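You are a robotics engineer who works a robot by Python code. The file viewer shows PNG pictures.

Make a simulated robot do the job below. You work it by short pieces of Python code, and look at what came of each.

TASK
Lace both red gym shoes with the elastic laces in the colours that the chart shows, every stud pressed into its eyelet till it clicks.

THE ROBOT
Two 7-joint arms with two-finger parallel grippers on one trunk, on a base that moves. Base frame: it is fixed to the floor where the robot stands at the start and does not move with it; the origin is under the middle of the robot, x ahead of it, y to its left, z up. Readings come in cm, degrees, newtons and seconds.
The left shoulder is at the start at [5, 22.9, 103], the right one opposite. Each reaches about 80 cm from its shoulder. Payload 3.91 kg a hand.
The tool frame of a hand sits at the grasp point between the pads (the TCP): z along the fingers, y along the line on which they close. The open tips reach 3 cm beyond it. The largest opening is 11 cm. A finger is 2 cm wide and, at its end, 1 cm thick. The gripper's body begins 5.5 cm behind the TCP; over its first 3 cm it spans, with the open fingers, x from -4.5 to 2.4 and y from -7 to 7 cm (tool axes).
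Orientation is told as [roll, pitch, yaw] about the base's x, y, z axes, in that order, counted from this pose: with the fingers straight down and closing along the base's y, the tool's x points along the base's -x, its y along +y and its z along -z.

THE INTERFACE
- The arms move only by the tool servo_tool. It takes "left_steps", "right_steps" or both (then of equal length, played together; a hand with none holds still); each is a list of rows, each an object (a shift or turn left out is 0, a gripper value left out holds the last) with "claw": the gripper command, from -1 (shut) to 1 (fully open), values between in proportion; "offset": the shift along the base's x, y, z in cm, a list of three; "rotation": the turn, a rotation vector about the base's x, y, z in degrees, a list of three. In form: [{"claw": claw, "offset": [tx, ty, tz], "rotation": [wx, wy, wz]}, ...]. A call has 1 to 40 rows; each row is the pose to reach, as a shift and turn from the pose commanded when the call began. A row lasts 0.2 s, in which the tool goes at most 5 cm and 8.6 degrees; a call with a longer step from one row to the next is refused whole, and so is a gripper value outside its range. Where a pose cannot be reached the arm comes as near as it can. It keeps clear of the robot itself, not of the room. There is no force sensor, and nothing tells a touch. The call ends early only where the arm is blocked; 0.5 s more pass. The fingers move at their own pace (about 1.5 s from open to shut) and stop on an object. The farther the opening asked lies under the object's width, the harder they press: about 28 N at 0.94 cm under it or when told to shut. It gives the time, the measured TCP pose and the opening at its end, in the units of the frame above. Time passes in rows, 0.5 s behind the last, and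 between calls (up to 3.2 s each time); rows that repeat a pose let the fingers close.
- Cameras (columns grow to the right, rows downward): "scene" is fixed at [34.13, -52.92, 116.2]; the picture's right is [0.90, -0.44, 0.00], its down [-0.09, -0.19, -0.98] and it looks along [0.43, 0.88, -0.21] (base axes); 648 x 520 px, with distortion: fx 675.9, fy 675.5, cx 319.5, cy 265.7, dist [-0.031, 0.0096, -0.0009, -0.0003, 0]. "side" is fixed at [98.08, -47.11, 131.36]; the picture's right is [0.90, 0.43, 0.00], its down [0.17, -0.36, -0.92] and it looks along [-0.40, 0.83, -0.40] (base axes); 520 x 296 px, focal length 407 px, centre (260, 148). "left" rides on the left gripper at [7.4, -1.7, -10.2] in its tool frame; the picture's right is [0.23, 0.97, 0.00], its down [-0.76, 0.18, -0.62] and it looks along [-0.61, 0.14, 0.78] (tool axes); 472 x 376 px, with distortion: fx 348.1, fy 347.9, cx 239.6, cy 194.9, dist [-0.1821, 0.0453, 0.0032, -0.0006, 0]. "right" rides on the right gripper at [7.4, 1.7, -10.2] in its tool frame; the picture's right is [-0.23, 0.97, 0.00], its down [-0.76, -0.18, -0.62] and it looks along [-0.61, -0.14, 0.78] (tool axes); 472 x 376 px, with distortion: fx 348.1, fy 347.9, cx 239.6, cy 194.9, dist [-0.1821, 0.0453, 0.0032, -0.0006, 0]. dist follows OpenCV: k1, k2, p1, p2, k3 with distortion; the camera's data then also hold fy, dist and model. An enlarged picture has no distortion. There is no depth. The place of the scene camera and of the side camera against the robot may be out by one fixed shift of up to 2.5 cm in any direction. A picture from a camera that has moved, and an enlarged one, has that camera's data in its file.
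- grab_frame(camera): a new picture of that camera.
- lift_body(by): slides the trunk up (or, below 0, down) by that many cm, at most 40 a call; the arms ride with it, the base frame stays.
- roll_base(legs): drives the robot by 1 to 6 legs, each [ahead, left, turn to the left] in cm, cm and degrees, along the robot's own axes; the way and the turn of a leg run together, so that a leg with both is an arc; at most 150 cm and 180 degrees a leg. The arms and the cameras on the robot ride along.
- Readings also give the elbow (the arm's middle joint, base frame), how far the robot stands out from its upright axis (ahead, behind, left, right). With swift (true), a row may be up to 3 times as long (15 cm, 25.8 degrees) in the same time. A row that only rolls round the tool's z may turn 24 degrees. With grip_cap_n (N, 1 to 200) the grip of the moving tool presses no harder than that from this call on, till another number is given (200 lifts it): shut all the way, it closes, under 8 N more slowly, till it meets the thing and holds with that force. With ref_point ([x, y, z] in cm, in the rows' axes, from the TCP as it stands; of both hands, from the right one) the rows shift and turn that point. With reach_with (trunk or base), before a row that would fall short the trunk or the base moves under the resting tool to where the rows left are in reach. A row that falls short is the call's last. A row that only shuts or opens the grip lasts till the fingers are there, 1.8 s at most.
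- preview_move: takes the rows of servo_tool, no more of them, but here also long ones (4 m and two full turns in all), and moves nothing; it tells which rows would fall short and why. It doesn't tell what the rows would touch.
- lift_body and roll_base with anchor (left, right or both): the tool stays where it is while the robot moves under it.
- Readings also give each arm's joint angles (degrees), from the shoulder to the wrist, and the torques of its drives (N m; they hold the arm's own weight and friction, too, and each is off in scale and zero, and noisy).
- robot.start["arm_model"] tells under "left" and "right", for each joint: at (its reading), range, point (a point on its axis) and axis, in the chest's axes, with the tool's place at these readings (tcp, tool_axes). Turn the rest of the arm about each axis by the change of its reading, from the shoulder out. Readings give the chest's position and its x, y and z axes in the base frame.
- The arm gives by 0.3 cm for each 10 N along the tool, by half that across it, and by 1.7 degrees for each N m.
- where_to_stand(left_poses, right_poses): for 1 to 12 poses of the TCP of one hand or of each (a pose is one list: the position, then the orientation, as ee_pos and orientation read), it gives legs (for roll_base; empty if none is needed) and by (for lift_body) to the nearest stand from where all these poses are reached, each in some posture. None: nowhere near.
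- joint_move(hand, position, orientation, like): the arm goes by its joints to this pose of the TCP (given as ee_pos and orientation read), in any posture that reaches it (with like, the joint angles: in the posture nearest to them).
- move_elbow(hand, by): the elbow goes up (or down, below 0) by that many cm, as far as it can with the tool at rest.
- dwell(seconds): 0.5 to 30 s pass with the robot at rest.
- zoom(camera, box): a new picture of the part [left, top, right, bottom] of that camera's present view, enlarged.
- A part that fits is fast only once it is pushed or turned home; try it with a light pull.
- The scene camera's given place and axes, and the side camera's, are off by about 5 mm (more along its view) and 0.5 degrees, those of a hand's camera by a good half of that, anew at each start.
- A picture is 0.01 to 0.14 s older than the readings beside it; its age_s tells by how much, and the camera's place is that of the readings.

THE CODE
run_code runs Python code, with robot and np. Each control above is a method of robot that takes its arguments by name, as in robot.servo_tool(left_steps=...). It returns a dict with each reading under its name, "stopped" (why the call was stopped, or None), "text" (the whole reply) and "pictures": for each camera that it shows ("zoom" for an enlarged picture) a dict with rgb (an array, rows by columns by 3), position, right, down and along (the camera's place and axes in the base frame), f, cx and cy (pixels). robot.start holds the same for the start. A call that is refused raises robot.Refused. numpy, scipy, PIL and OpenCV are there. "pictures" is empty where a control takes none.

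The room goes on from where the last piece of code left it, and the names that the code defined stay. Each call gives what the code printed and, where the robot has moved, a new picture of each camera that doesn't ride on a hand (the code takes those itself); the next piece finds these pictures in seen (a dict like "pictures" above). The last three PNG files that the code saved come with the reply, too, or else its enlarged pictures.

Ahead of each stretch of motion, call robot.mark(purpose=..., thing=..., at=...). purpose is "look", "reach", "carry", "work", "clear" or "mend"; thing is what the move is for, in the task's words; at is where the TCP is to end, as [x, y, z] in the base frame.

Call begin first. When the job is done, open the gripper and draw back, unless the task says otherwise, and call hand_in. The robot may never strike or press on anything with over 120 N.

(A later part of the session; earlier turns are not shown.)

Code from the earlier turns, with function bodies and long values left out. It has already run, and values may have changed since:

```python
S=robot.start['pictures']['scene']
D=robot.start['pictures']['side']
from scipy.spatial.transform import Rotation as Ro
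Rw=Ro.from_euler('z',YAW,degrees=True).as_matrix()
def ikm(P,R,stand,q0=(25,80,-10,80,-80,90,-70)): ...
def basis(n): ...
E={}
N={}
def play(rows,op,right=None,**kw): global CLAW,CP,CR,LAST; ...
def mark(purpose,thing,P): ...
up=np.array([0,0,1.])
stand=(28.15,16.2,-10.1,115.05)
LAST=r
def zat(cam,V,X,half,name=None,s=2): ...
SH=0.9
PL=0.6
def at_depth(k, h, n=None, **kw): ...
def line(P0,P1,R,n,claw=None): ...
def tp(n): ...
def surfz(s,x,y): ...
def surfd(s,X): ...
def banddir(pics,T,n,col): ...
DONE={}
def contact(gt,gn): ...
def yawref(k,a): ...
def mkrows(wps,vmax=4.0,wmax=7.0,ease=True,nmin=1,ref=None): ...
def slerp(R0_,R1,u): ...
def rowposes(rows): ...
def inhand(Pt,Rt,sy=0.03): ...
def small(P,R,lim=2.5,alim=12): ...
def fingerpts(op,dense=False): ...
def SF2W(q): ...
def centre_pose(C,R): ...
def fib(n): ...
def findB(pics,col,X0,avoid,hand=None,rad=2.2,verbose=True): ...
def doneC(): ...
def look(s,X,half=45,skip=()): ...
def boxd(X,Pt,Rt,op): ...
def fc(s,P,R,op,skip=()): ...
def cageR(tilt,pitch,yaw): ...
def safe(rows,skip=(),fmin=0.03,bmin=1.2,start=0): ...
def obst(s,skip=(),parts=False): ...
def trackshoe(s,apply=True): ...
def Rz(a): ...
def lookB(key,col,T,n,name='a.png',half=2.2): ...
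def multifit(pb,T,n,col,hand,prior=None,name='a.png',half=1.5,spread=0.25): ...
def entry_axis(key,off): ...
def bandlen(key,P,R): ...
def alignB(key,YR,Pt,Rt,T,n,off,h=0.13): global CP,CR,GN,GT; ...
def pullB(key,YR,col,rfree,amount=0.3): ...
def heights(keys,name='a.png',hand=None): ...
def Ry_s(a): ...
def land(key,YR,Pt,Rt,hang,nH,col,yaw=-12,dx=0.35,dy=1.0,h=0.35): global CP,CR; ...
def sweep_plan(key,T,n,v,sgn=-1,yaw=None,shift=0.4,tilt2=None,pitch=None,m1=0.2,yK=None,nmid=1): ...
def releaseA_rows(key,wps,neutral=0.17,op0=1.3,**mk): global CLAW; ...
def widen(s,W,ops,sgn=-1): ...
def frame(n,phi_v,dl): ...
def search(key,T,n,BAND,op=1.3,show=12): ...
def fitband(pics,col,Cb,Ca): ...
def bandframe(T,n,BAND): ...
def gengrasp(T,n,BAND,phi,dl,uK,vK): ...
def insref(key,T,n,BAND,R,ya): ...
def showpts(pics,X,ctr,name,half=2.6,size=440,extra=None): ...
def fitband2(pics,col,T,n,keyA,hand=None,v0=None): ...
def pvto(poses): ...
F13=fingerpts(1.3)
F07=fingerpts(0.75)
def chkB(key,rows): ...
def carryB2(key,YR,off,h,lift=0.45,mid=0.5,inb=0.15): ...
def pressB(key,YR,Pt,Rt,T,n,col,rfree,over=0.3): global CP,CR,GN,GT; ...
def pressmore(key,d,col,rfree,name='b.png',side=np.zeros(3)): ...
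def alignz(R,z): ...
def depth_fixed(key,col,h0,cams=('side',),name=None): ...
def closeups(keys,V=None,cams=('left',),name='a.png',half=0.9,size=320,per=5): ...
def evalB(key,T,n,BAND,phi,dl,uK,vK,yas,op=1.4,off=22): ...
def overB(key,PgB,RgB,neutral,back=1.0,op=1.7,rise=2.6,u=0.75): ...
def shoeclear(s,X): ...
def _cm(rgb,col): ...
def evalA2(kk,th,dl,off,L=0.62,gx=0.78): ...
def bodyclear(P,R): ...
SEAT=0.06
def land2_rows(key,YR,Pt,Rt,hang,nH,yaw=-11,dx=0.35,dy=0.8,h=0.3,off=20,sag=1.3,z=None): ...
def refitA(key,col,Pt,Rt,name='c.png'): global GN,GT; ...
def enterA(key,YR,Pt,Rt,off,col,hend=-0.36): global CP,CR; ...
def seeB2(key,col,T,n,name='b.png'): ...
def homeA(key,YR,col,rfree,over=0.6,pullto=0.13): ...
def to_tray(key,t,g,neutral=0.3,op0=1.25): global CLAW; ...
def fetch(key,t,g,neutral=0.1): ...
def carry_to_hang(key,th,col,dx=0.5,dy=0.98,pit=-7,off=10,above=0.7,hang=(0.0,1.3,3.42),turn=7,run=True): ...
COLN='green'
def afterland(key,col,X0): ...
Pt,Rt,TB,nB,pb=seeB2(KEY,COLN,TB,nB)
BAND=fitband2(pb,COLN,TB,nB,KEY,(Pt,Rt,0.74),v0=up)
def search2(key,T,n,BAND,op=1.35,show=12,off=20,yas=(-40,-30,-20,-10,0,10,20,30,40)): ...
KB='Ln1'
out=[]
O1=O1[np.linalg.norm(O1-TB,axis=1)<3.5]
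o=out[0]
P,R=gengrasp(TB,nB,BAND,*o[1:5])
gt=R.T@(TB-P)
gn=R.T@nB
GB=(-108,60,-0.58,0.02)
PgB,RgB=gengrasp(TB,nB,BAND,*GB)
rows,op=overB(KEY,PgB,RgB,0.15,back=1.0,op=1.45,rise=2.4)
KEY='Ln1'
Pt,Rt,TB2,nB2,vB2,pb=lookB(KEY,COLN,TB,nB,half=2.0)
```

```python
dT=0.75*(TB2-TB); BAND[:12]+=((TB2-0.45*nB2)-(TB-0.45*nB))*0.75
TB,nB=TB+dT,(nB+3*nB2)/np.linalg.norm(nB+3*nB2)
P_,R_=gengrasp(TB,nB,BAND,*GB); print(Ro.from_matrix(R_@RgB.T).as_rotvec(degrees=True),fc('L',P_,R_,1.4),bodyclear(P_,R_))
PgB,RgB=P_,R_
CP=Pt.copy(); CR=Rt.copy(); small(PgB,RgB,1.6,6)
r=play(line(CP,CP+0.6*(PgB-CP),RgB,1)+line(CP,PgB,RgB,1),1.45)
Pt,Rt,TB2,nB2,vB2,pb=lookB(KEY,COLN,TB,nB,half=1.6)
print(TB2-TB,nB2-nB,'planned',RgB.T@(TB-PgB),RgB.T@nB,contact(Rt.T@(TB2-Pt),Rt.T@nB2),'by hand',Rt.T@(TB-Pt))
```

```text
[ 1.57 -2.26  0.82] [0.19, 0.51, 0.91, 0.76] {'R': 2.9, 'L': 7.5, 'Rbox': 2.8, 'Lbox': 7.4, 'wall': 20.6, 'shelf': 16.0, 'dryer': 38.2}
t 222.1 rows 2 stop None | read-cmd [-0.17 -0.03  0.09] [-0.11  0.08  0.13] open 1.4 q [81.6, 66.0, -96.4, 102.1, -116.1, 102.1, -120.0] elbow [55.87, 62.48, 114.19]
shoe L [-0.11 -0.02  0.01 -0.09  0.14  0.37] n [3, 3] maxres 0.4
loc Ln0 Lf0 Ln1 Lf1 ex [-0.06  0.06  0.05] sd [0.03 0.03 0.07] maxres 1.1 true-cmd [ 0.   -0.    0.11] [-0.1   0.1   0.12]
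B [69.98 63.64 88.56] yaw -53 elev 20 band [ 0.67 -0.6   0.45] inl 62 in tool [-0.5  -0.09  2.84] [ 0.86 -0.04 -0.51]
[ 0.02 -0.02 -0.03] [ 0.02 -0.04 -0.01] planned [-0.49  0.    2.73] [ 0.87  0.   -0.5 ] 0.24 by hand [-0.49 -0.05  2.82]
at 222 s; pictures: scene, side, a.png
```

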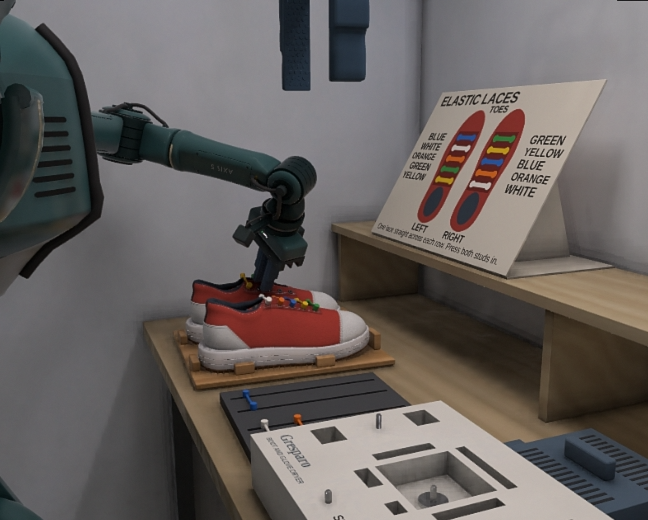

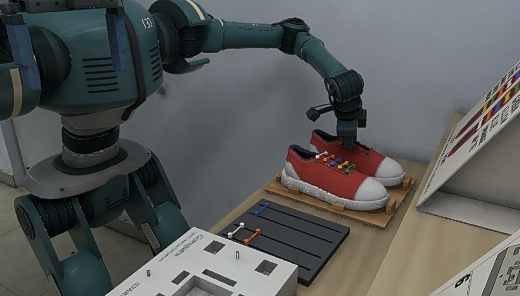

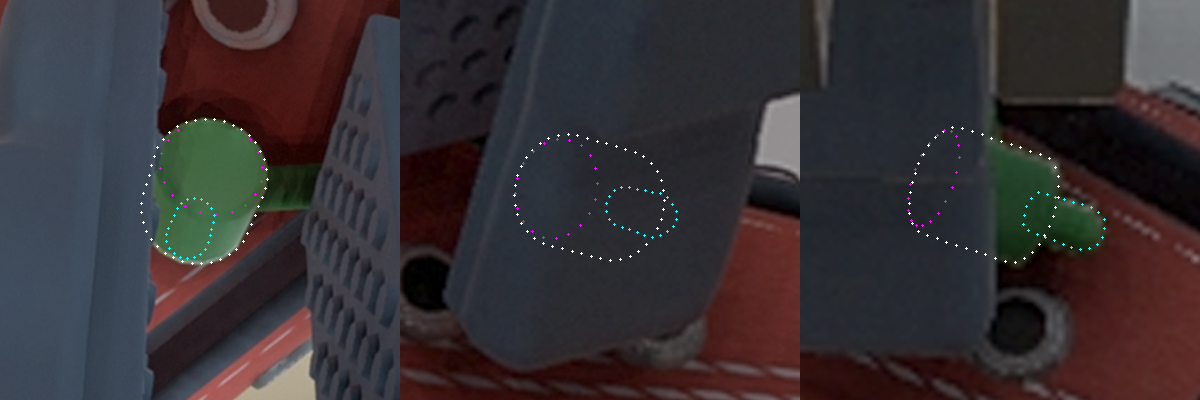

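```python
CP=Pt.copy(); CR=Rt.copy(); TB,nB=TB2,nB2
P=CP+CR@np.array([-0.01,-0.07,0.12]); print(fc('L',P,CR,1.4))
rows=line(CP,P,CR,1,claw=1.45); rows+=[dict(rows[-1],claw=-1.0)]
r=play(rows,0.0)
GT=CR.T@(TB-CP); GT[1]=0; GN=CR.T@nB; GN[1]=0; GN/=np.linalg.norm(GN); print(GT,GN)
V,Pt,Rt,pb,hand=look('L',TB-0.45*nB,45)
TB3,nB3=multifit(pb,Pt+Rt@GT,Rt@GN,COLN,hand,prior=inhand(Pt,Rt,0.06),spread=0.1)
```

```text
[0.16, 0.48, 0.91, 0.77]
t 223.0 rows 2 stop None | read-cmd [-0.05 -0.1  -0.05] [ 0.17  0.12 -0.08] open 0.75 q [82.3, 65.8, -98.0, 101.8, -116.0, 101.1, -119.7] elbow [56.45, 62.21, 114.78]
[-0.49  0.    2.72] [ 0.86  0.   -0.51]
loc Ln0 Lf0 Lf1 Ln4 ex [-0.06  0.13 -0.09] sd [0.03 0.03 0.04] maxres 1.6 true-cmd [ 0.01 -0.03  0.01] [ 0.02 -0.   -0.08]
B [69.94 63.66 88.5 ] yaw -58 elev 8 inl [39, 39, 39, 39, 39] in tool [-0.41 -0.03  2.9 ] [ 0.95 -0.08 -0.3 ]
at 223 s; pictures: scene, side, a.png
```

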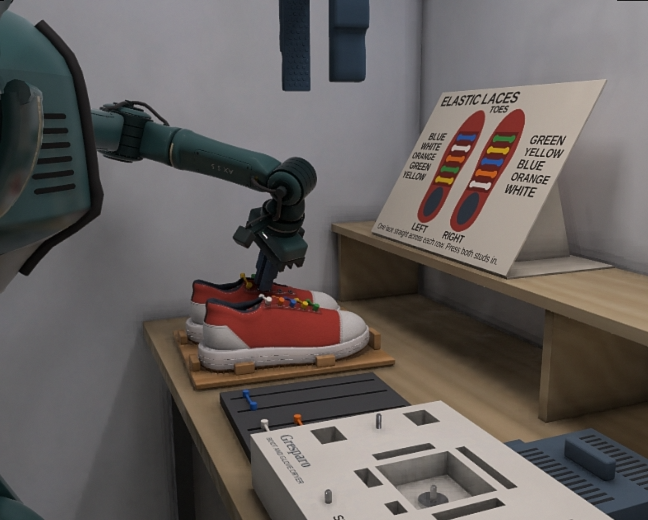

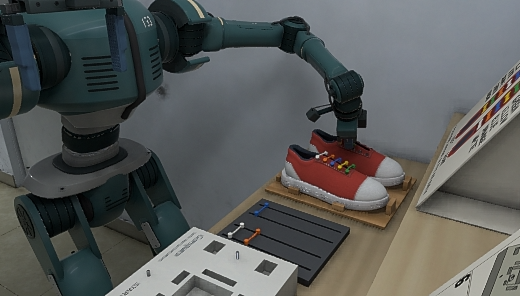

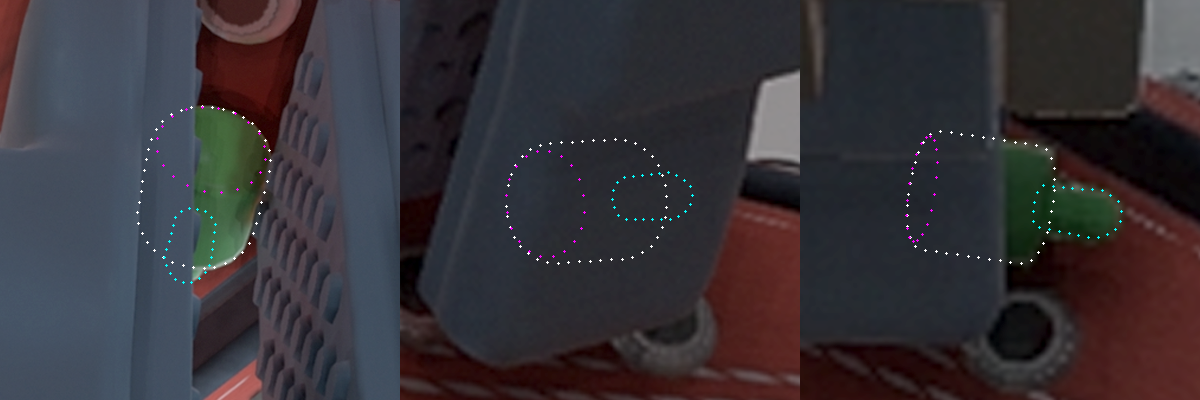

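```python
GT=np.array([-0.42,0,2.88]); GN=np.array([0.945,0,-0.33]); GN/=np.linalg.norm(GN)
CP=Pt.copy(); CR=Rt.copy()
for a_ in (-35,-40,-45,-50,-55):
    YR_=yawref(KEY,a_); ps=[at_depth(KEY,0.15,n=entry_axis(KEY,off),roll_ref=YR_) for off in (30,15)]+[at_depth(KEY,-PL-0.07,roll_ref=YR_)]
    print(a_,[tp(-R_[:,2]).round() for _,R_ in ps],[ikm(*p_,stand,LAST['left_joint angles'])[0][[3,5]] for p_ in ps],fc('L',*ps[2],0.74,(KEY,)),[min(bodyclear(*p_).items(),key=lambda x:x[1]) for p_ in ps],round(bandlen(KEY,*ps[0]),2))
YR=yawref(KEY,-45)
wps,ref=carryB2(KEY,YR,30,0.28,lift=0.35,mid=0.55,inb=0.2); rows,op=mkrows(wps,vmax=0.8,ref=ref); o=chkB(KEY,rows)
print([min(bodyclear(*p_).values()) for p_ in rowposes(rows)],robot.preview_move(left_steps=rows)['text'])
```

```text
-35 [array([38., 41.]), array([26., 39.]), array([15., 38.])] [array([ 31., 115.]), array([ 43., 111.]), array([ 52., 107.])] [0.4, 0.38, 0.42, 0.73] [('wall', 3.5), ('shelf', 4.0), ('shelf', 3.8)] 4.74
-40 [array([36., 46.]), array([24., 44.]), array([14., 42.])] [array([ 33., 115.]), array([ 37., 115.]), array([ 45., 111.])] [0.4, 0.4, 0.5, 0.8] [('Lbox', 3.3), ('shelf', 2.7), ('shelf', 2.4)] 4.74
-45 [array([33., 50.]), array([22., 48.]), array([12., 47.])] [array([ 35., 115.]), array([ 34., 115.]), array([ 38., 115.])] [0.4, 0.43, 0.6, 0.88] [('shelf', 2.4), ('shelf', 1.5), ('shelf', 1.2)] 4.74
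-50 [array([30., 54.]), array([20., 52.]), array([10., 51.])] [array([ 38., 115.]), array([ 37., 115.]), array([ 34., 115.])] [0.4, 0.46, 0.69, 0.96] [('shelf', 1.3), ('shelf', 0.5), ('shelf', 0.2)] 4.74
-55 [array([27., 57.]), array([17., 56.]), array([ 9., 56.])] [array([ 40., 115.]), array([ 39., 115.]), array([ 37., 115.])] [0.41, 0.5, 0.78, 1.05] [('shelf', 0.2), ('shelf', -0.5), ('shelf', -0.7)] 4.74
finger, pin-surf, pin-obst, head-surf, band
[[0.56 0.42 0.6  0.2  4.22]
 [0.78 0.52 0.65 0.37 4.35]
 [0.84 0.53 0.6  0.47 4.44]
 [0.85 0.52 0.55 0.55 4.5 ]
 [0.83 0.49 0.63 0.62 4.56]
 [0.82 0.47 0.65 0.69 4.62]
 [0.84 0.47 0.47 0.77 4.68]
 [0.87 0.48 0.35 0.82 4.73]
 [0.87 0.48 0.26 0.85 4.75]
 [0.87 0.48 0.23 0.85 4.76]
 [0.86 0.48 0.22 0.83 4.76]
 [0.85 0.48 0.21 0.8  4.74]]
[3.7, 4.5, 5.2, 6.0, 6.7, 5.4, 4.3, 3.3, 2.7, 2.4, 2.4, 2.4] left hand would fall short: row 11, 12 (row 11: joint 3, 6 at its end (1 is at the shoulder); short by 0.2 cm and 4.0 degrees; no clear posture reaches the last pose from here; it does with the base 10.0 cm ahead and 0.0 to the left; it does with the tool turned by [-6.0, -18.0, 23.0] degrees about the base axes; with reach_with the robot looks for a place from which the rows are in reach)
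at 223 s; pictures: scene, side
```

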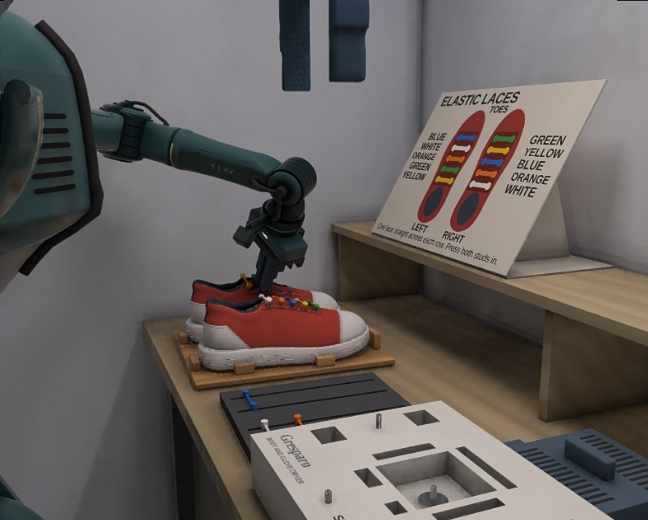

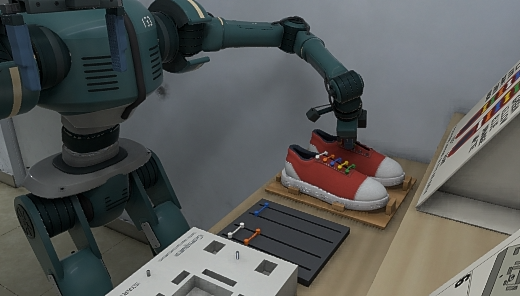

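```python
v2t=np.array([GN[2],0,-GN[0]]); VBT=np.cos(np.radians(112))*v2t+np.sin(np.radians(112))*np.array([0,1.,0]); print(VBT,Rw.T@(CR@VBT),Rw.T@(CR@GN))
def studframe(yaw,el,psi):
    y,e,p=np.radians([yaw,el,psi]); h=np.array([np.sin(y),-np.cos(y),0]); n=np.cos(e)*h+np.sin(e)*up; v0=-np.sin(e)*h+np.cos(e)*up
    side=np.cross(v0,n); side*=np.sign(-side[0]); v=np.cos(p)*v0+np.sin(p)*side
    return Rw@n,Rw@v
def hand_for(C,n,v):
    R=np.stack([n,v,np.cross(n,v)],1)@np.stack([GN,VBT,np.cross(GN,VBT)],1).T
    return C-R@(GT-0.45*GN),R
def restz(s,x,y,n,ridge=1.33):
    # lowest height of the centre at which the head clears the near flap (which ends at the ridge)
    yr=(Rw.T@E[s+'n1'])[1]+ridge; X,Y=np.meshgrid(np.arange(x-1,x+1.01,0.05),np.arange(yr-1.2,yr+0.001,0.05)); Pn=np.c_[X.ravel(),Y.ravel(),surfz(s,X,Y).ravel()]@Rw.T
    for z in np.arange(90.5,88,-0.01):
        d=Pn-SF2W([x,y,z]); u=d@n; rr=np.linalg.norm(d-u[:,None]*n,axis=1)
        if (((np.abs(u)<0.45)&(rr<0.45))|((u<0)&(u>-1.05)&(rr<0.22))).any(): return z+0.01
def flapd(s,X,ridge=1.33):
    Q=X@Rw; yr=(Rw.T@E[s+'n1'])[1]+ridge; Q2=Q.copy(); Q2[:,1]=np.minimum(Q[:,1],yr); return surfd(s,Q2@Rw.T)+0.5*np.maximum(0,Q[:,1]-yr)
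out=[]
for yaw in (-45,-30,-15,0):
    for el in (10,20,30):
        for psi in (50,60,70,80,90):
            n,v=studframe(yaw,el,psi); z=restz('L',69.1,64.55,n); P,R=hand_for(SF2W([69.1,64.55,z]),n,v)
            cf=min(flapd('L',P+fingerpts(o_)@R.T).min() for o_ in (0.75,1.15)); bc=bodyclear(P,R); q=ikm(P,R,stand,LAST['left_joint angles'])
            if q[1]<0.05 and q[0][5]<=113 and min(bc['L'],bc['R'])>1.8 and bc['shelf']>1:
                print(yaw,el,psi,'z',round(z,2),'root',(Rw.T@v).round(2),'lean',tp(-R[:,2]).round(),'finger',round(cf,2),fc('L',P,R,1.15)[1:],'body',bc['L'],bc['R'],bc['shelf'],'q6',q[0][5]); break
```

```text
[0.12 0.93 0.35] [-0.44  0.88  0.17] [-0.86 -0.47  0.21]
-45 10 70 z 89.37 root [-0.62  0.71  0.34] lean [-36.  22.] finger 0.36 [0.37, 0.64, 0.43] body 8.2 3.0 11.6 q6 103.0
-45 20 60 z 89.4 root [-0.49  0.73  0.47] lean [-37.  34.] finger 0.27 [0.33, 0.55, 0.81] body 7.4 2.4 8.2 q6 107.0
-45 30 50 z 89.47 root [-0.31  0.77  0.56] lean [-39.  45.] finger 0.24 [0.31, 0.35, 0.81] body 6.4 2.0 5.9 q6 110.0
-30 10 60 z 89.37 root [-0.71  0.51  0.49] lean [-34.  40.] finger 0.11 [0.33, 0.84, 0.93] body 6.1 2.7 6.0 q6 108.0
-30 20 50 z 89.41 root [-0.55  0.57  0.6 ] lean [-34.  50.] finger 0.06 [0.3, 0.75, 1.12] body 5.0 2.1 3.6 q6 112.0
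-30 30 50 z 89.47 root [-0.5   0.66  0.56] lean [-28.  52.] finger 0.24 [0.48, 0.84, 1.29] body 5.0 3.0 2.4 q6 113.0
-15 10 60 z 89.39 root [-0.81  0.31  0.49] lean [-24.  46.] finger 0.01 [0.55, 1.01, 1.28] body 4.1 3.7 2.9 q6 110.0
-15 20 60 z 89.42 root [-0.79  0.39  0.47] lean [-17.  46.] finger 0.15 [0.67, 1.27, 1.35] body 4.3 4.6 2.1 q6 111.0
-15 30 60 z 89.48 root [-0.77  0.47  0.43] lean [-11.  47.] finger 0.31 [0.77, 1.42, 1.41] body 4.5 5.5 1.3 q6 112.0
0 10 70 z 89.4 root [-0.94  0.06  0.34] lean [-12.  40.] finger 0.08 [0.62, 1.15, 1.26] body 5.4 6.9 3.0 q6 108.0
0 20 70 z 89.44 root [-0.94  0.12  0.32] lean [-4. 39.] finger 0.2 [0.8, 1.39, 1.24] body 5.9 8.0 2.8 q6 108.0
0 30 70 z 89.5 root [-0.94  0.17  0.3 ] lean [ 4. 39.] finger 0.35 [0.92, 1.66, 1.23] body 6.1 8.7 2.7 q6 109.0
at 223 s; pictures: none, as the robot has not moved
```

```python
nR,vR=studframe(-28,22,55); zR=restz('L',69.15,64.55,nR); CRl=SF2W([69.15,64.55,zR]); PR,RR=hand_for(CRl,nR,vR)
print(zR,tp(-RR[:,2]),[flapd('L',PR+fingerpts(o_)@RR.T).min().round(2) for o_ in (0.75,1.15)],bodyclear(PR,RR))
ref=GT-0.45*GN; C0=CP+CR@ref
Ra=slerp(CR,RR,0.1); Rm=slerp(CR,RR,0.6)
wps=[(centre_pose(C0+Rw@[0,-0.1,0.45],Ra),Ra,None),(centre_pose(SF2W([69.5,64.0,zR+0.2]),Rm),Rm,None),(PR+0.3*up,RR,None)]
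rows,op=mkrows(wps,vmax=0.6,ref=ref); o=chkB(KEY,rows); safe(rows)
mark('mend','green lace: lay its free stud back on the ridge, band up',PR)
r=play(rows,op)
trackshoe('L'); V,Pt,Rt,pb,hand=look('L',CRl+0.3*up,60)
TB3,nB3=multifit(pb,Pt+Rt@GT,Rt@GN,COLN,hand,prior=inhand(Pt,Rt,0.06),spread=0.1,half=2.2)
print('by hand',Rw.T@(Pt+Rt@ref))
```

```text
89.39999999999944 [-28.1  47.1] [np.float64(0.19), np.float64(0.16)] {'R': 3.1, 'L': 5.1, 'Rbox': 2.9, 'Lbox': 3.5, 'wall': 20.6, 'shelf': 3.3, 'dryer': 36.2}
finger, pin-surf, pin-obst, head-surf, band
[[0.51 0.44 0.64 0.18 4.16]
 [0.77 0.62 0.86 0.38 4.16]
 [0.99 0.68 1.13 0.47 3.99]
 [0.94 0.63 1.45 0.46 3.73]
 [0.77 0.52 1.71 0.37 3.5 ]
 [0.59 0.42 1.87 0.26 3.26]
 [0.41 0.34 1.62 0.17 3.06]]
7 rows; least clearance finger-shoe, finger-studs, body-shoe, room [0.42 0.61 3.1  3.3 ] every row is in reach
t 224.8 rows 7 stop None | read-cmd [-0.05  0.09 -0.04] [ 0.24 -0.05  0.02] open 0.75 q [89.7, 43.7, -118.8, 64.6, -90.6, 115.4, -118.8] elbow [64.08, 53.59, 115.97]
shoe L [-0.1  -0.01 -0.01 -0.11  0.15  0.27] n [3, 1] maxres 0.8
loc Ln0 Ln2 Ln3 ex [ 0.03  0.03 -0.14] sd [0.03 0.03 0.07] maxres 1.4 true-cmd [ 0.08  0.1  -0.09] [ 0.14 -0.03  0.05]
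B [69.2  64.65 89.6 ] yaw -28 elev 22 inl [23, 23, 22, 22, 22] in tool [-0.4  -0.01  2.89] [ 0.94  0.   -0.34]
by hand [69.22 64.66 89.61]
at 225 s; pictures: scene, side, a.png
```

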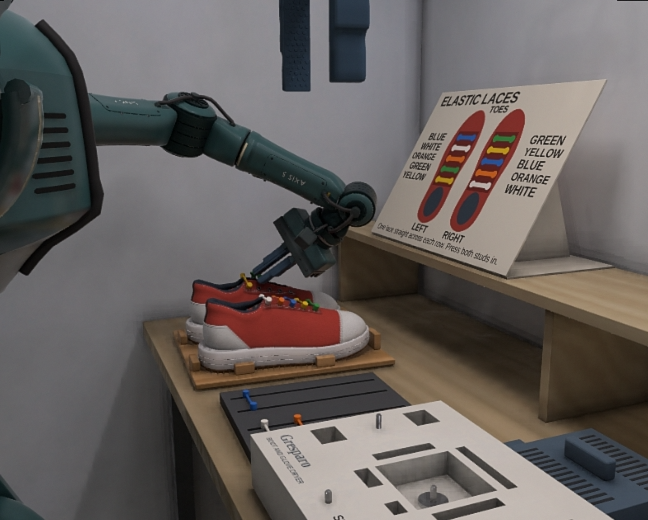

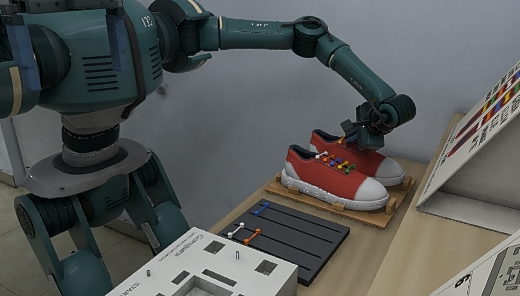

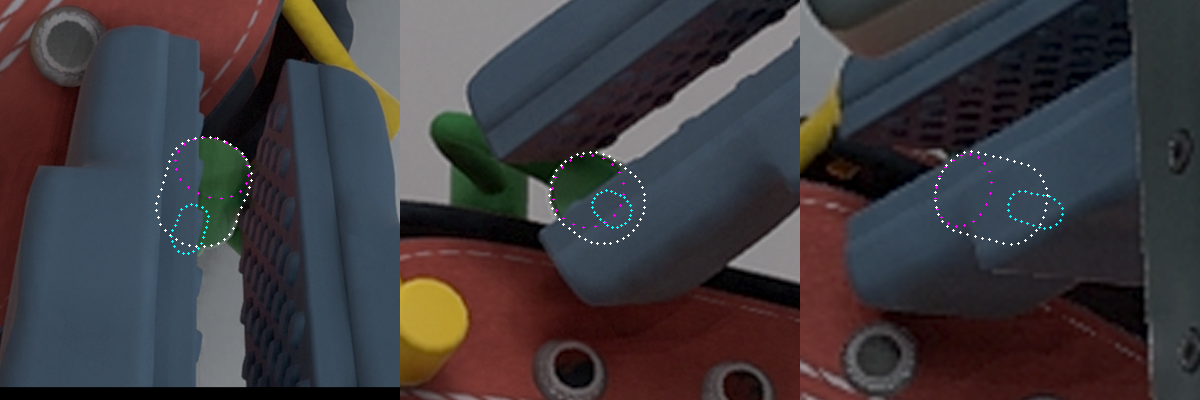

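```python
CP=Pt.copy(); CR=Rt.copy()
Pd=CP+SF2W([69.12,64.55,89.42])-0.5*((TB3-0.45*nB3)+(Pt+Rt@ref)); print(Pd-CP,flapd('L',Pd+fingerpts(1.15)@CR.T).min())
rows=line(CP,Pd,CR,1,claw=0)+line(Pd,Pd,CR,1,claw=1.15)+line(Pd,Pd,CR,1,claw=1.15)
d=-CR[:,2]; Rb_=slerp(CR,cageR(-20,20,-25),0.15)
rows+=line(Pd,Pd+0.6*d,CR,1,claw=1.3)+line(Pd,Pd+1.3*d+0.25*up,Rb_,1,claw=1.6)
print(robot.preview_move(left_steps=rows)['text'],[flapd('L',P+fingerpts(max(0.75,(r_['claw']+1)*5.5))@R.T).min().round(2) for (P,R),r_ in zip(rowposes(rows),rows)])
r=play(rows,1.6)
trackshoe('L'); V,Pt,Rt,pb,hand=look('L',CRl,70)
TB,nB,vB=findB(pb,COLN,CRl,doneC(),hand,rad=1.6)
TB,nB=multifit(pb,TB,nB,COLN,hand,spread=0.2,half=2.2)
```

```text
[-0.1  -0.09 -0.19] 0.1871421568880561
every row is in reach [np.float64(0.22), np.float64(0.19), np.float64(0.19), np.float64(0.67), np.float64(1.4)]
t 226.7 rows 5 stop None | read-cmd [-0.12 -0.08  0.07] [0.18 0.21 0.03] open 1.57 q [91.1, 44.5, -117.1, 66.0, -90.1, 114.5, -114.7] elbow [63.86, 53.9, 116.4]
shoe L [-0.11 -0.02 -0.01 -0.12  0.11  0.3 ] n [4, 2] maxres 1.1
loc Ln0 Ln1 Ln3 Ln4 ex [-0.01  0.   -0.13] sd [0.03 0.03 0.04] maxres 1.4 true-cmd [ 0.02 -0.06  0.06] [0.17 0.06 0.08]
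B centre [69.14 63.48 88.76] axis [ 0.67  0.66 -0.33] yaw(top to toe) 135 elev -20 band [-0.67  0.73  0.11] inl [84, 81, 76] over surf [0.59]
B [69.14 63.48 88.76] yaw 135 elev -20 inl [84, 84, 84, 82, 80] in tool [-0.6  -1.11  4.57] [-0.98 -0.19  0.11]
at 227 s; pictures: scene, side, a.png
```

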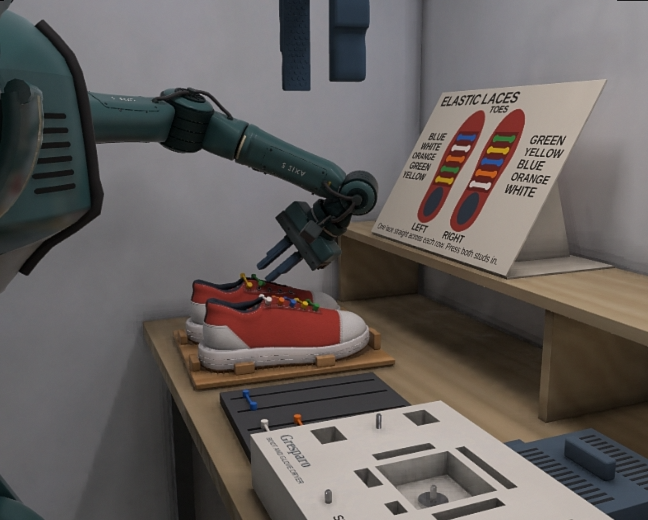

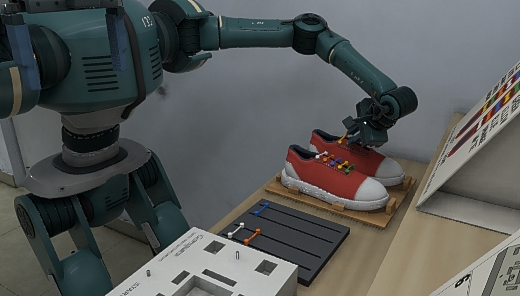

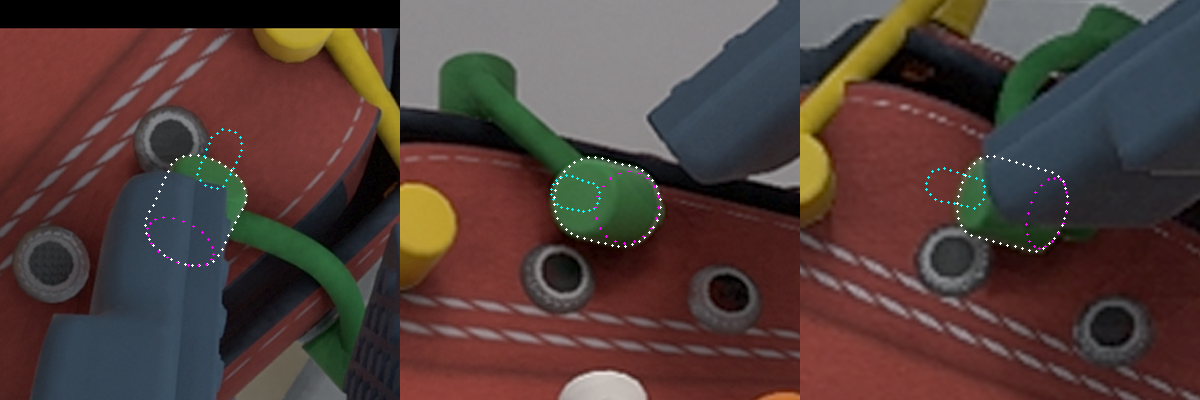

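```python
Cb=TB-0.45*nB; nB=-nB; TB=Cb+0.45*nB
TB,nB=multifit(pb,TB,nB,COLN,hand,spread=0.25,half=2.0)
BAND=fitband2(pb,COLN,TB,nB,'Lf1',hand,v0=Rw@[-0.6,0.75,0.2]); print(Rw.T@bandframe(TB,nB,BAND)[0]); showpts(pb,BAND,TB+Rw@[0,1,0.5],'b.png',half=2.5,size=400)
print((BAND[::3]@Rw).round(2))
Xc=SF2W([71.5,65.3,88.2]); pz=[zat('left',V,[Xc],90)]
Xg=np.array([SF2W([x,y,float(surfz('L',np.array(x),np.array(y)))]) for x in (69,70,71,72,73,74) for y in (64.4,64.7,65.0,65.6,65.9,66.2)])
showpts(pz,Xg,Xc,'c.png',half=4,size=700)
```

```text
B [69.13 63.49 88.76] yaw -47 elev 19 inl [101, 101, 101, 101, 101] in tool [ 0.27 -0.92  4.5 ] [ 0.98  0.21 -0.08]
[(np.float64(-0.407), -22), (np.float64(-0.406), -23), (np.float64(-0.406), -25), (np.float64(-0.406), -28), (np.float64(-0.405), -30)] [-0.38 -0.07  0.04  0.35 -0.79]
[-0.44  0.74  0.51]
[[68.94 63.82 88.99]
 [68.81 64.1  89.14]
 [68.69 64.39 89.25]
 [68.6  64.7  89.34]
 [68.52 65.03 89.4 ]
 [68.48 65.37 89.44]
 [68.46 65.72 89.45]
 [68.47 66.1  89.45]
 [68.52 66.49 89.43]
 [68.61 66.89 89.4 ]]
at 227 s; pictures: a.png, b.png, c.png
```

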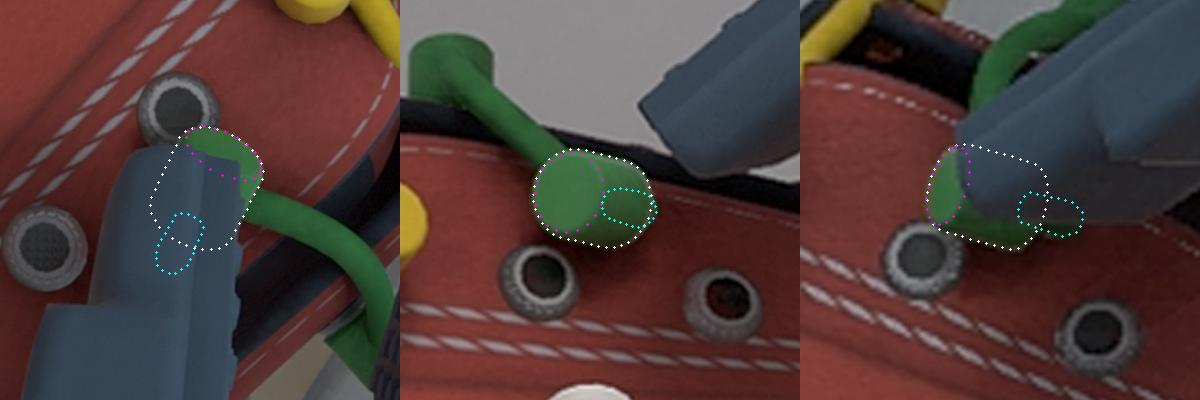

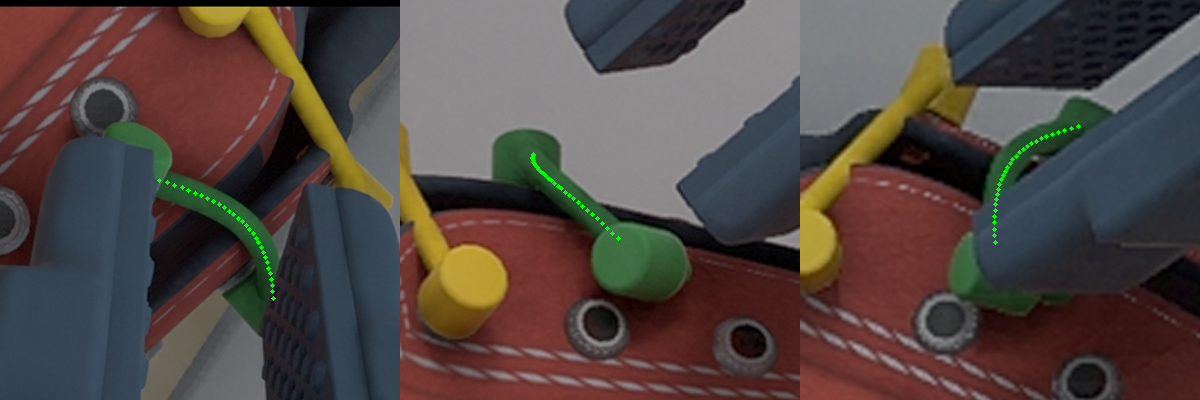

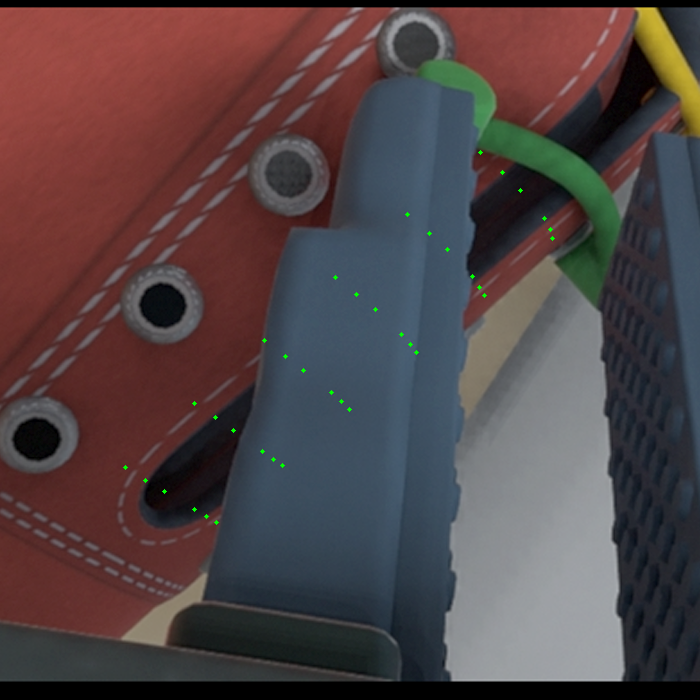

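```python
def finesearch(T,n,BAND,phis,dls,show=12,wphi=0.008,op=1.25):
    out=[]; O1=np.vstack(obst('L',(),True)); O1=O1[np.linalg.norm(O1-T,axis=1)<3.5]; Fo=fingerpts(op)
    for phi in phis:
        for dl in dls:
            best=None
            for uK in (-0.34,-0.4,-0.46,-0.52,-0.58,-0.64,-0.7):
                for vK in (-0.12,-0.04,0.04,0.12,0.2,0.3,0.42):
                    P,R=gengrasp(T,n,BAND,phi,dl,uK,vK); gt=R.T@(T-P); gn=R.T@n; L=contact(gt,gn)
                    if L<0.28: continue
                    bd=boxd(BAND[:10],P,R,0.9).min(); bd2=boxd(BAND[:10],P,R,op).min()
                    if bd<0.03: continue
                    c1=min(flapd('L',P+Fo@R.T).min(),flapd('L',P+F07@R.T).min(),boxd(O1,P,R,op).min(),boxd(O1,P,R,0.75).min())
                    if c1<0.04: continue
                    u=np.linspace(0.05,0.8,8); X=gt-u[:,None]*gn; dep=np.minimum(1-np.abs(X[:,0]),3-X[:,2]).max()
                    o=(min(L,0.5)+2*min(bd,0.17)+min(bd2,0.2)+2*min(c1,0.15)+2*min(dep,0.3)-wphi*abs(phi),phi,dl,uK,vK,L,bd,bd2,c1,dep,*tp(-R[:,2]),min(bodyclear(P,R).values()))
                    if best is None or o>best: best=o
            if best: out.append(best)
    out.sort(reverse=True)
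    for o in out[:show]: print(' '.join('%.2f'%x for x in o))
    return out
print('score phi dl uK vK L bd bd2 c1 dep tilt pitch body')
out=finesearch(TB,nB,BAND,range(-130,-49,10),range(20,81,10),show=30)
```

```text
score phi dl uK vK L bd bd2 c1 dep tilt pitch body
0.88 -130.00 60.00 -0.70 0.04 0.56 0.18 0.29 0.17 0.29 -60.40 34.30 -2.50
0.86 -120.00 50.00 -0.70 0.12 0.50 0.11 0.20 0.24 0.33 -56.40 10.80 -1.80
0.84 -120.00 60.00 -0.58 -0.04 0.50 0.10 0.20 0.15 0.30 -52.80 26.90 -1.30
0.84 -120.00 40.00 -0.70 0.30 0.40 0.15 0.23 0.15 0.31 -57.60 -7.50 -1.90
0.83 -130.00 50.00 -0.70 0.12 0.50 0.18 0.28 0.12 0.33 -63.90 14.10 -2.50
0.81 -130.00 70.00 -0.70 -0.04 0.62 0.17 0.29 0.15 0.26 -54.60 49.60 -2.10
0.77 -110.00 40.00 -0.70 0.30 0.40 0.10 0.16 0.21 0.31 -51.20 -8.00 -1.30
0.75 -110.00 50.00 -0.64 0.12 0.44 0.08 0.15 0.23 0.29 -49.00 7.20 -0.60
0.75 -120.00 70.00 -0.70 -0.04 0.62 0.10 0.19 0.28 0.26 -47.30 40.00 -0.60
0.72 -110.00 60.00 -0.64 0.04 0.50 0.07 0.14 0.22 0.26 -45.10 20.80 0.30
0.72 -130.00 80.00 -0.58 -0.12 0.50 0.17 0.29 0.16 0.21 -47.40 60.60 -1.70
0.66 -100.00 40.00 -0.70 0.42 0.30 0.12 0.16 0.17 0.23 -44.80 -9.60 -0.10
0.63 -110.00 70.00 -0.70 0.04 0.50 0.09 0.16 0.34 0.18 -39.80 32.30 1.10
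0.63 -120.00 80.00 -0.58 -0.12 0.50 0.09 0.19 0.32 0.21 -40.70 50.50 -0.10
0.63 -130.00 40.00 -0.70 0.30 0.40 0.21 0.30 0.06 0.31 -64.00 -8.70 -2.30
0.62 -100.00 50.00 -0.70 0.20 0.40 0.05 0.10 0.21 0.26 -41.80 3.50 0.90
0.59 -80.00 80.00 -0.40 -0.12 0.32 0.09 0.11 0.13 0.18 -10.70 21.50 5.90
0.54 -110.00 30.00 -0.58 0.42 0.28 0.17 0.22 0.05 0.25 -51.20 -24.00 -1.60
0.53 -100.00 60.00 -0.70 0.12 0.42 0.04 0.09 0.24 0.22 -37.50 15.20 1.90
0.51 -110.00 80.00 -0.58 -0.04 0.52 0.08 0.16 0.48 0.13 -33.50 42.00 1.70
0.49 -90.00 80.00 -0.40 -0.12 0.32 0.07 0.09 0.25 0.18 -18.40 27.90 4.70
0.45 -120.00 30.00 -0.58 0.42 0.28 0.21 0.28 0.05 0.25 -56.10 -25.60 -2.10
0.43 -100.00 70.00 -0.64 0.04 0.44 0.04 0.09 0.23 0.16 -32.10 25.50 2.70
0.37 -100.00 80.00 -0.40 -0.12 0.32 0.06 0.07 0.34 0.18 -26.00 34.60 3.30
0.35 -90.00 50.00 -0.70 0.30 0.28 0.06 0.08 0.11 0.19 -34.80 -0.40 2.40
0.30 -90.00 60.00 -0.70 0.20 0.28 0.04 0.06 0.21 0.15 -30.00 10.00 3.40
at 227 s; pictures: none, as the robot has not moved
```

```python
for phi in (-50,-60,-70,-80,-90):
    for dl,uK,vK in ((50,-0.52,0.05),(60,-0.5,-0.03),(65,-0.5,-0.06),(70,-0.48,-0.08),(80,-0.45,-0.12)):
        P,R=gengrasp(TB,nB,BAND,phi,dl,uK,vK); gt=R.T@(TB-P); gn=R.T@nB; F=P+fingerpts(1.2)@R.T; d=flapd('L',F)
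        print(phi,dl,'lean',tp(-R[:,2]).round(),'L',round(contact(gt,gn),2),'gt',gt.round(2),'band',boxd(BAND[:10],P,R,0.9).min().round(2),'flap',d.min().round(2),(Rw.T@F[d.argmin()]).round(1),'others',fc('L',P,R,1.2)[1:],min(bodyclear(P,R).values()))
```

```text
-50 50 lean [-10. -19.] L 0.4 gt [-0.57 -0.    2.7 ] band 0.15 flap -0.38 [68.1 64.6 88.7] others [-0.16, -0.45, -0.3] 3.8
-50 60 lean [ -3. -12.] L 0.42 gt [-0.58  0.    2.72] band 0.16 flap -0.41 [68.1 64.5 88.6] others [-0.07, -0.38, -0.27] 4.4
-50 65 lean [ 1. -9.] L 0.4 gt [-0.57  0.    2.73] band 0.15 flap -0.43 [68.1 64.5 88.6] others [-0.01, -0.35, -0.25] 5.0
-50 70 lean [ 4. -5.] L 0.38 gt [-0.58  0.    2.76] band 0.14 flap -0.43 [68.1 64.5 88.5] others [0.08, -0.34, -0.23] 5.1
-50 80 lean [12.  2.] L 0.36 gt [-0.58 -0.    2.8 ] band 0.1 flap -0.44 [68.1 64.5 88.5] others [0.22, -0.23, -0.16] 5.3
-60 50 lean [-16. -14.] L 0.4 gt [-0.57 -0.    2.7 ] band 0.09 flap -0.21 [67.9 64.3 88.7] others [-0.21, -0.33, -0.3] 4.4
-60 60 lean [-9. -6.] L 0.42 gt [-0.58  0.    2.72] band 0.11 flap -0.24 [68.2 64.6 88.8] others [-0.03, -0.29, -0.27] 5.2
-60 65 lean [-6. -2.] L 0.4 gt [-0.57  0.    2.73] band 0.1 flap -0.27 [68.2 64.6 88.8] others [0.07, -0.27, -0.25] 5.3
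-60 70 lean [-2.  1.] L 0.38 gt [-0.58 -0.    2.76] band 0.1 flap -0.27 [68.2 64.6 88.8] others [0.14, -0.24, -0.22] 6.0
-60 80 lean [4. 9.] L 0.36 gt [-0.58  0.    2.8 ] band 0.08 flap -0.29 [68.1 64.6 88.8] others [0.37, -0.1, 0.02] 6.0
-70 50 lean [-22.  -9.] L 0.4 gt [-0.57 -0.    2.7 ] band 0.04 flap -0.07 [67.5 64.1 88.8] others [-0.1, -0.24, -0.19] 4.2
-70 60 lean [-16.  -1.] L 0.42 gt [-0.58  0.    2.72] band 0.06 flap -0.04 [68.3 64.6 89.1] others [0.06, -0.2, -0.15] 5.5
-70 65 lean [-13.   4.] L 0.4 gt [-0.57 -0.    2.73] band 0.06 flap -0.07 [68.3 64.6 89. ] others [0.16, -0.16, -0.13] 6.1
-70 70 lean [-10.   7.] L 0.38 gt [-0.58  0.    2.76] band 0.06 flap -0.08 [68.2 64.6 89. ] others [0.32, -0.11, -0.04] 6.4
-70 80 lean [-3. 15.] L 0.36 gt [-0.58 -0.    2.8 ] band 0.06 flap -0.1 [68.2 64.6 89. ] others [0.52, -0.0, 0.2] 6.9
-80 50 lean [-28.  -5.] L 0.4 gt [-0.57 -0.    2.7 ] band -0.01 flap 0.06 [67.2 64.  88.9] others [0.01, -0.11, -0.18] 3.2
-80 60 lean [-23.   5.] L 0.42 gt [-0.58  0.    2.72] band 0.02 flap 0.16 [68.  64.4 89.2] others [0.25, -0.12, -0.11] 4.2
-80 65 lean [-20.   9.] L 0.4 gt [-0.57 -0.    2.73] band 0.02 flap 0.15 [68.4 64.6 89.3] others [0.38, -0.07, 0.02] 4.6
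-80 70 lean [-17.  13.] L 0.38 gt [-0.58  0.    2.76] band 0.03 flap 0.14 [68.3 64.6 89.3] others [0.54, -0.05, 0.15] 5.1
-80 80 lean [-11.  22.] L 0.36 gt [-0.58  0.    2.8 ] band 0.04 flap 0.12 [68.3 64.6 89.2] others [0.62, 0.13, 0.41] 5.9
-90 50 lean [-35.  -0.] L 0.4 gt [-0.57 -0.    2.7 ] band -0.01 flap 0.17 [66.8 63.9 89. ] others [0.19, -0.02, -0.04] 2.2
-90 60 lean [-30.  10.] L 0.42 gt [-0.58  0.    2.72] band -0.02 flap 0.35 [68.2 64.1 89.2] others [0.43, -0.04, 0.07] 3.2
-90 65 lean [-27.  15.] L 0.4 gt [-0.57  0.    2.73] band -0.01 flap 0.33 [68.6 64.4 89.3] others [0.57, 0.05, 0.19] 3.6
-90 70 lean [-24.  19.] L 0.38 gt [-0.58  0.    2.76] band 0.0 flap 0.32 [68.6 64.3 89.2] others [0.66, 0.03, 0.35] 4.0
-90 80 lean [-18.  28.] L 0.36 gt [-0.58  0.    2.8 ] band 0.02 flap 0.3 [68.6 64.3 89.2] others [0.66, 0.25, 0.61] 4.7
at 227 s; pictures: none, as the robot has not moved
```

```python
lim={}
for dl in (50,55,60,65,70,75,80):
    gn=np.array([np.sin(np.radians(dl)),0,-np.cos(np.radians(dl))]); gt=np.array([-1,0,3])+0.42*gn; opts=[]
    for eff in (-25,-30,-35,-40,-45,-50,-55):
        for off in (15,20,25,30,35):
            YR_=yawref(KEY,eff); ps=[at_depth(KEY,0.12,n=entry_axis(KEY,off),roll_ref=YR_,gt=gt,gn=gn),at_depth(KEY,-PL-0.07,roll_ref=YR_,gt=gt,gn=gn)]
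            if min(min(bodyclear(*p_).values()) for p_ in ps)<2.3: continue
            qs=[ikm(*p_,stand,LAST['left_joint angles']) for p_ in ps]
            if max(q[0][5] for q in qs)>111 or max(q[1] for q in qs)>0.05: continue
            opts.append((eff,off,np.linalg.norm(ps[0][0]+ps[0][1]@(gt-0.45*gn)-E['Lf1']-0.39*N['Lf1'])))
    lim[dl]=opts
def stretch(phi,dl):
    c=[(ch+0.52*(1-np.cos(np.radians(-phi+eff))),eff,off) for eff,off,ch in lim[dl]]; return min(c) if c else (9,0,0)
out=[]; O1=np.vstack(obst('L',(),True)); O1=O1[np.linalg.norm(O1-TB,axis=1)<3.5]; Fo=fingerpts(1.15)
for phi in range(-105,-69,5):
    for dl in lim:
        best=None; st=stretch(phi,dl)
        for uK in (-0.34,-0.38,-0.42,-0.46,-0.5,-0.56,-0.62):
            for vK in (-0.2,-0.14,-0.08,0,0.08,0.16):
                P,R=gengrasp(TB,nB,BAND,phi,dl,uK,vK); gt=R.T@(TB-P); gn=R.T@nB; L=contact(gt,gn)
                if L<0.24: continue
                bd=boxd(BAND[:10],P,R,0.9).min()
                if bd<0.05: continue
                cf=min(flapd('L',P+Fo@R.T).min(),flapd('L',P+F07@R.T).min()); cs=min(boxd(O1,P,R,1.15).min(),boxd(O1,P,R,0.75).min())
                if min(cf,cs)<0.0: continue
                u=np.linspace(0.05,0.8,8); X=gt-u[:,None]*gn; dep=np.minimum(1-np.abs(X[:,0]),3-X[:,2]).max()
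                o=(min(L,0.5)+2*min(bd,0.17)+2*min(cf,0.12)+2*min(cs,0.12)+2*min(dep,0.3)-2*max(0,st[0]-4.9),phi,dl,uK,vK,L,bd,cf,cs,dep,*st,min(bodyclear(P,R).values()))
                if o[-1]>1.5 and (best is None or o>best): best=o
        if best: out.append(best)
out.sort(reverse=True); print('score phi dl uK vK L band flap yellow dep stretch eff off body')
for o in out[:16]: print(' '.join('%.2f'%x for x in o))
```

```text
score phi dl uK vK L band flap yellow dep stretch eff off body
1.36 -100.00 60.00 -0.56 0.08 0.36 0.07 0.55 0.14 0.19 4.90 -35.00 35.00 1.90
1.31 -95.00 55.00 -0.62 0.16 0.32 0.06 0.43 0.14 0.20 4.78 -45.00 35.00 2.10
1.24 -100.00 65.00 -0.62 0.08 0.38 0.06 0.54 0.20 0.17 4.94 -30.00 35.00 2.30
1.21 -95.00 60.00 -0.62 0.16 0.28 0.08 0.52 0.19 0.15 4.86 -35.00 35.00 2.70
1.18 -95.00 65.00 -0.56 0.08 0.32 0.05 0.51 0.11 0.14 4.90 -30.00 35.00 3.10
1.16 -95.00 50.00 -0.56 0.16 0.30 0.07 0.31 0.03 0.21 4.75 -50.00 35.00 1.60
1.12 -85.00 80.00 -0.34 -0.20 0.24 0.15 0.21 0.12 0.25 5.10 -25.00 20.00 5.30
1.11 -90.00 55.00 -0.56 0.16 0.26 0.06 0.39 0.08 0.16 4.75 -45.00 35.00 2.80
1.10 -105.00 65.00 -0.50 0.08 0.26 0.15 0.62 0.12 0.12 4.98 -30.00 35.00 1.60
1.10 -105.00 70.00 -0.56 0.00 0.48 0.06 0.53 0.19 0.17 5.07 -30.00 30.00 1.90
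1.08 -80.00 80.00 -0.34 -0.14 0.26 0.15 0.15 0.11 0.19 5.06 -25.00 20.00 5.90
1.03 -90.00 80.00 -0.34 -0.20 0.24 0.14 0.28 0.18 0.25 5.14 -25.00 20.00 4.60
1.02 -90.00 50.00 -0.50 0.16 0.24 0.08 0.26 0.02 0.17 4.72 -50.00 35.00 2.30
1.01 -100.00 70.00 -0.46 0.00 0.38 0.06 0.54 0.14 0.14 5.02 -30.00 30.00 2.70
1.00 -90.00 75.00 -0.34 -0.14 0.24 0.14 0.33 0.07 0.21 5.06 -25.00 25.00 4.30
0.99 -95.00 75.00 -0.34 -0.14 0.24 0.13 0.41 0.12 0.21 5.10 -25.00 25.00 3.70
at 227 s; pictures: none, as the robot has not moved
```

```python
Oe,Os,Ob=obst('L',(),True); O1=np.vstack([Oe,Os,Ob]); O1=O1[np.linalg.norm(O1-TB,axis=1)<3.5]
def pose_xz(T,n,BAND,phi,dl,xr,zr):
    # place the hand so that the stud's centre (band level) is at tool (xr,0,zr)
    P,R=gengrasp(T,n,BAND,phi,dl,0,0); return (T-0.45*n)-R@[xr,0,zr],R
for phi in (-85,-95,-105):
    for dl in (55,62,70):
        for xr,zr in ((-1.08,2.95),(-1.08,2.85)):
            P,R=pose_xz(TB,nB,BAND,phi,dl,xr,zr); gt=R.T@(TB-P); gn=R.T@nB; d=boxd(O1,P,R,1.15); d2=boxd(O1,P,R,0.75)
            print(phi,dl,xr,zr,'L',round(contact(gt,gn),2),'band',boxd(BAND[:10],P,R,0.9).min().round(2),((BAND[[0,3,6]]-P)@R)[:,[0,2]].round(2).tolist(),'flap',flapd('L',P+Fo@R.T).min().round(2),'obst',d.min().round(2),d2.min().round(2),(R.T@(O1[d.argmin()]-P)).round(2),'body',min(bodyclear(P,R).values()),np.round(stretch(phi,min(lim,key=lambda x:abs(x-dl))),2))
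```

```text
-85 55 -1.08 2.95 L 0.28 band 0.11 [[-1.11, 2.91], [-1.15, 2.92], [-1.2, 2.97]] flap 0.2 obst -0.17 -0.21 [0.8  0.75 2.74] body 3.2 [  4.72 -45.    35.  ]
-85 55 -1.08 2.85 L 0.28 band 0.11 [[-1.11, 2.81], [-1.15, 2.82], [-1.2, 2.87]] flap 0.11 obst -0.25 -0.21 [0.75 1.33 2.74] body 3.1 [  4.72 -45.    35.  ]
-85 62 -1.08 2.95 L 0.3 band 0.1 [[-1.1, 2.91], [-1.14, 2.91], [-1.2, 2.95]] flap 0.27 obst -0.09 -0.13 [0.91 0.7  2.65] body 3.9 [  4.78 -35.    35.  ]
-85 62 -1.08 2.85 L 0.3 band 0.1 [[-1.1, 2.81], [-1.14, 2.81], [-1.2, 2.85]] flap 0.18 obst -0.15 -0.15 [0.85 0.85 2.82] body 3.8 [  4.78 -35.    35.  ]
-85 70 -1.08 2.95 L 0.3 band 0.1 [[-1.1, 2.9], [-1.14, 2.91], [-1.2, 2.94]] flap 0.28 obst -0.07 -0.07 [0.93 0.7  2.93] body 4.5 [  4.9 -30.   30. ]
-85 70 -1.08 2.85 L 0.3 band 0.1 [[-1.1, 2.8], [-1.14, 2.81], [-1.2, 2.84]] flap 0.19 obst -0.07 -0.12 [0.93 0.7  2.83] body 4.5 [  4.9 -30.   30. ]
-95 55 -1.08 2.95 L 0.28 band 0.06 [[-1.06, 2.97], [-1.07, 3.04], [-1.09, 3.13]] flap 0.36 obst -0.09 -0.14 [0.91 0.68 2.8 ] body 1.9 [  4.78 -45.    35.  ]
-95 55 -1.08 2.85 L 0.28 band 0.06 [[-1.06, 2.87], [-1.07, 2.94], [-1.09, 3.03]] flap 0.27 obst -0.09 -0.14 [0.91 0.68 2.7 ] body 1.9 [  4.78 -45.    35.  ]
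-95 62 -1.08 2.95 L 0.3 band 0.07 [[-1.07, 2.98], [-1.08, 3.04], [-1.11, 3.13]] flap 0.43 obst 0.0 -0.09 [0.96 0.57 2.74] body 2.7 [  4.86 -35.    35.  ]
-95 62 -1.08 2.85 L 0.3 band 0.07 [[-1.07, 2.88], [-1.08, 2.94], [-1.11, 3.03]] flap 0.34 obst -0.06 -0.09 [0.91 0.68 2.94] body 2.6 [  4.86 -35.    35.  ]
-95 70 -1.08 2.95 L 0.3 band 0.07 [[-1.07, 2.98], [-1.09, 3.04], [-1.13, 3.12]] flap 0.44 obst 0.03 0.01 [0.97 0.57 3.03] body 3.4 [  4.98 -30.    30.  ]
-95 70 -1.08 2.85 L 0.3 band 0.07 [[-1.07, 2.88], [-1.09, 2.94], [-1.13, 3.02]] flap 0.35 obst 0.0 -0.05 [0.97 0.57 2.93] body 3.3 [  4.98 -30.    30.  ]
-105 55 -1.08 2.95 L 0.28 band 0.04 [[-1.02, 3.04], [-0.99, 3.15], [-0.98, 3.28]] flap 0.49 obst 0.04 -0.03 [1.04 0.58 2.87] body 0.4 [  4.86 -45.    35.  ]
-105 55 -1.08 2.85 L 0.28 band 0.01 [[-1.02, 2.94], [-0.99, 3.05], [-0.98, 3.18]] flap 0.4 obst 0.04 -0.03 [1.04 0.58 2.77] body 0.4 [  4.86 -45.    35.  ]
-105 62 -1.08 2.95 L 0.3 band 0.06 [[-1.03, 3.04], [-1.02, 3.15], [-1.02, 3.29]] flap 0.54 obst 0.1 0.0 [1.08 0.52 2.82] body 1.2 [  4.94 -35.    35.  ]
-105 62 -1.08 2.85 L 0.3 band 0.02 [[-1.03, 2.94], [-1.02, 3.05], [-1.02, 3.19]] flap 0.45 obst 0.05 0.0 [1.04 0.58 3.03] body 1.1 [  4.94 -35.    35.  ]
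-105 70 -1.08 2.95 L 0.3 band 0.07 [[-1.04, 3.05], [-1.04, 3.16], [-1.07, 3.3]] flap 0.55 obst 0.15 0.1 [1.08 0.52 3.12] body 1.8 [  5.07 -30.    30.  ]
-105 70 -1.08 2.85 L 0.3 band 0.04 [[-1.04, 2.95], [-1.04, 3.06], [-1.07, 3.2]] flap 0.46 obst 0.1 0.01 [1.08 0.52 3.02] body 1.8 [  5.07 -30.    30.  ]
at 227 s; pictures: none, as the robot has not moved
```

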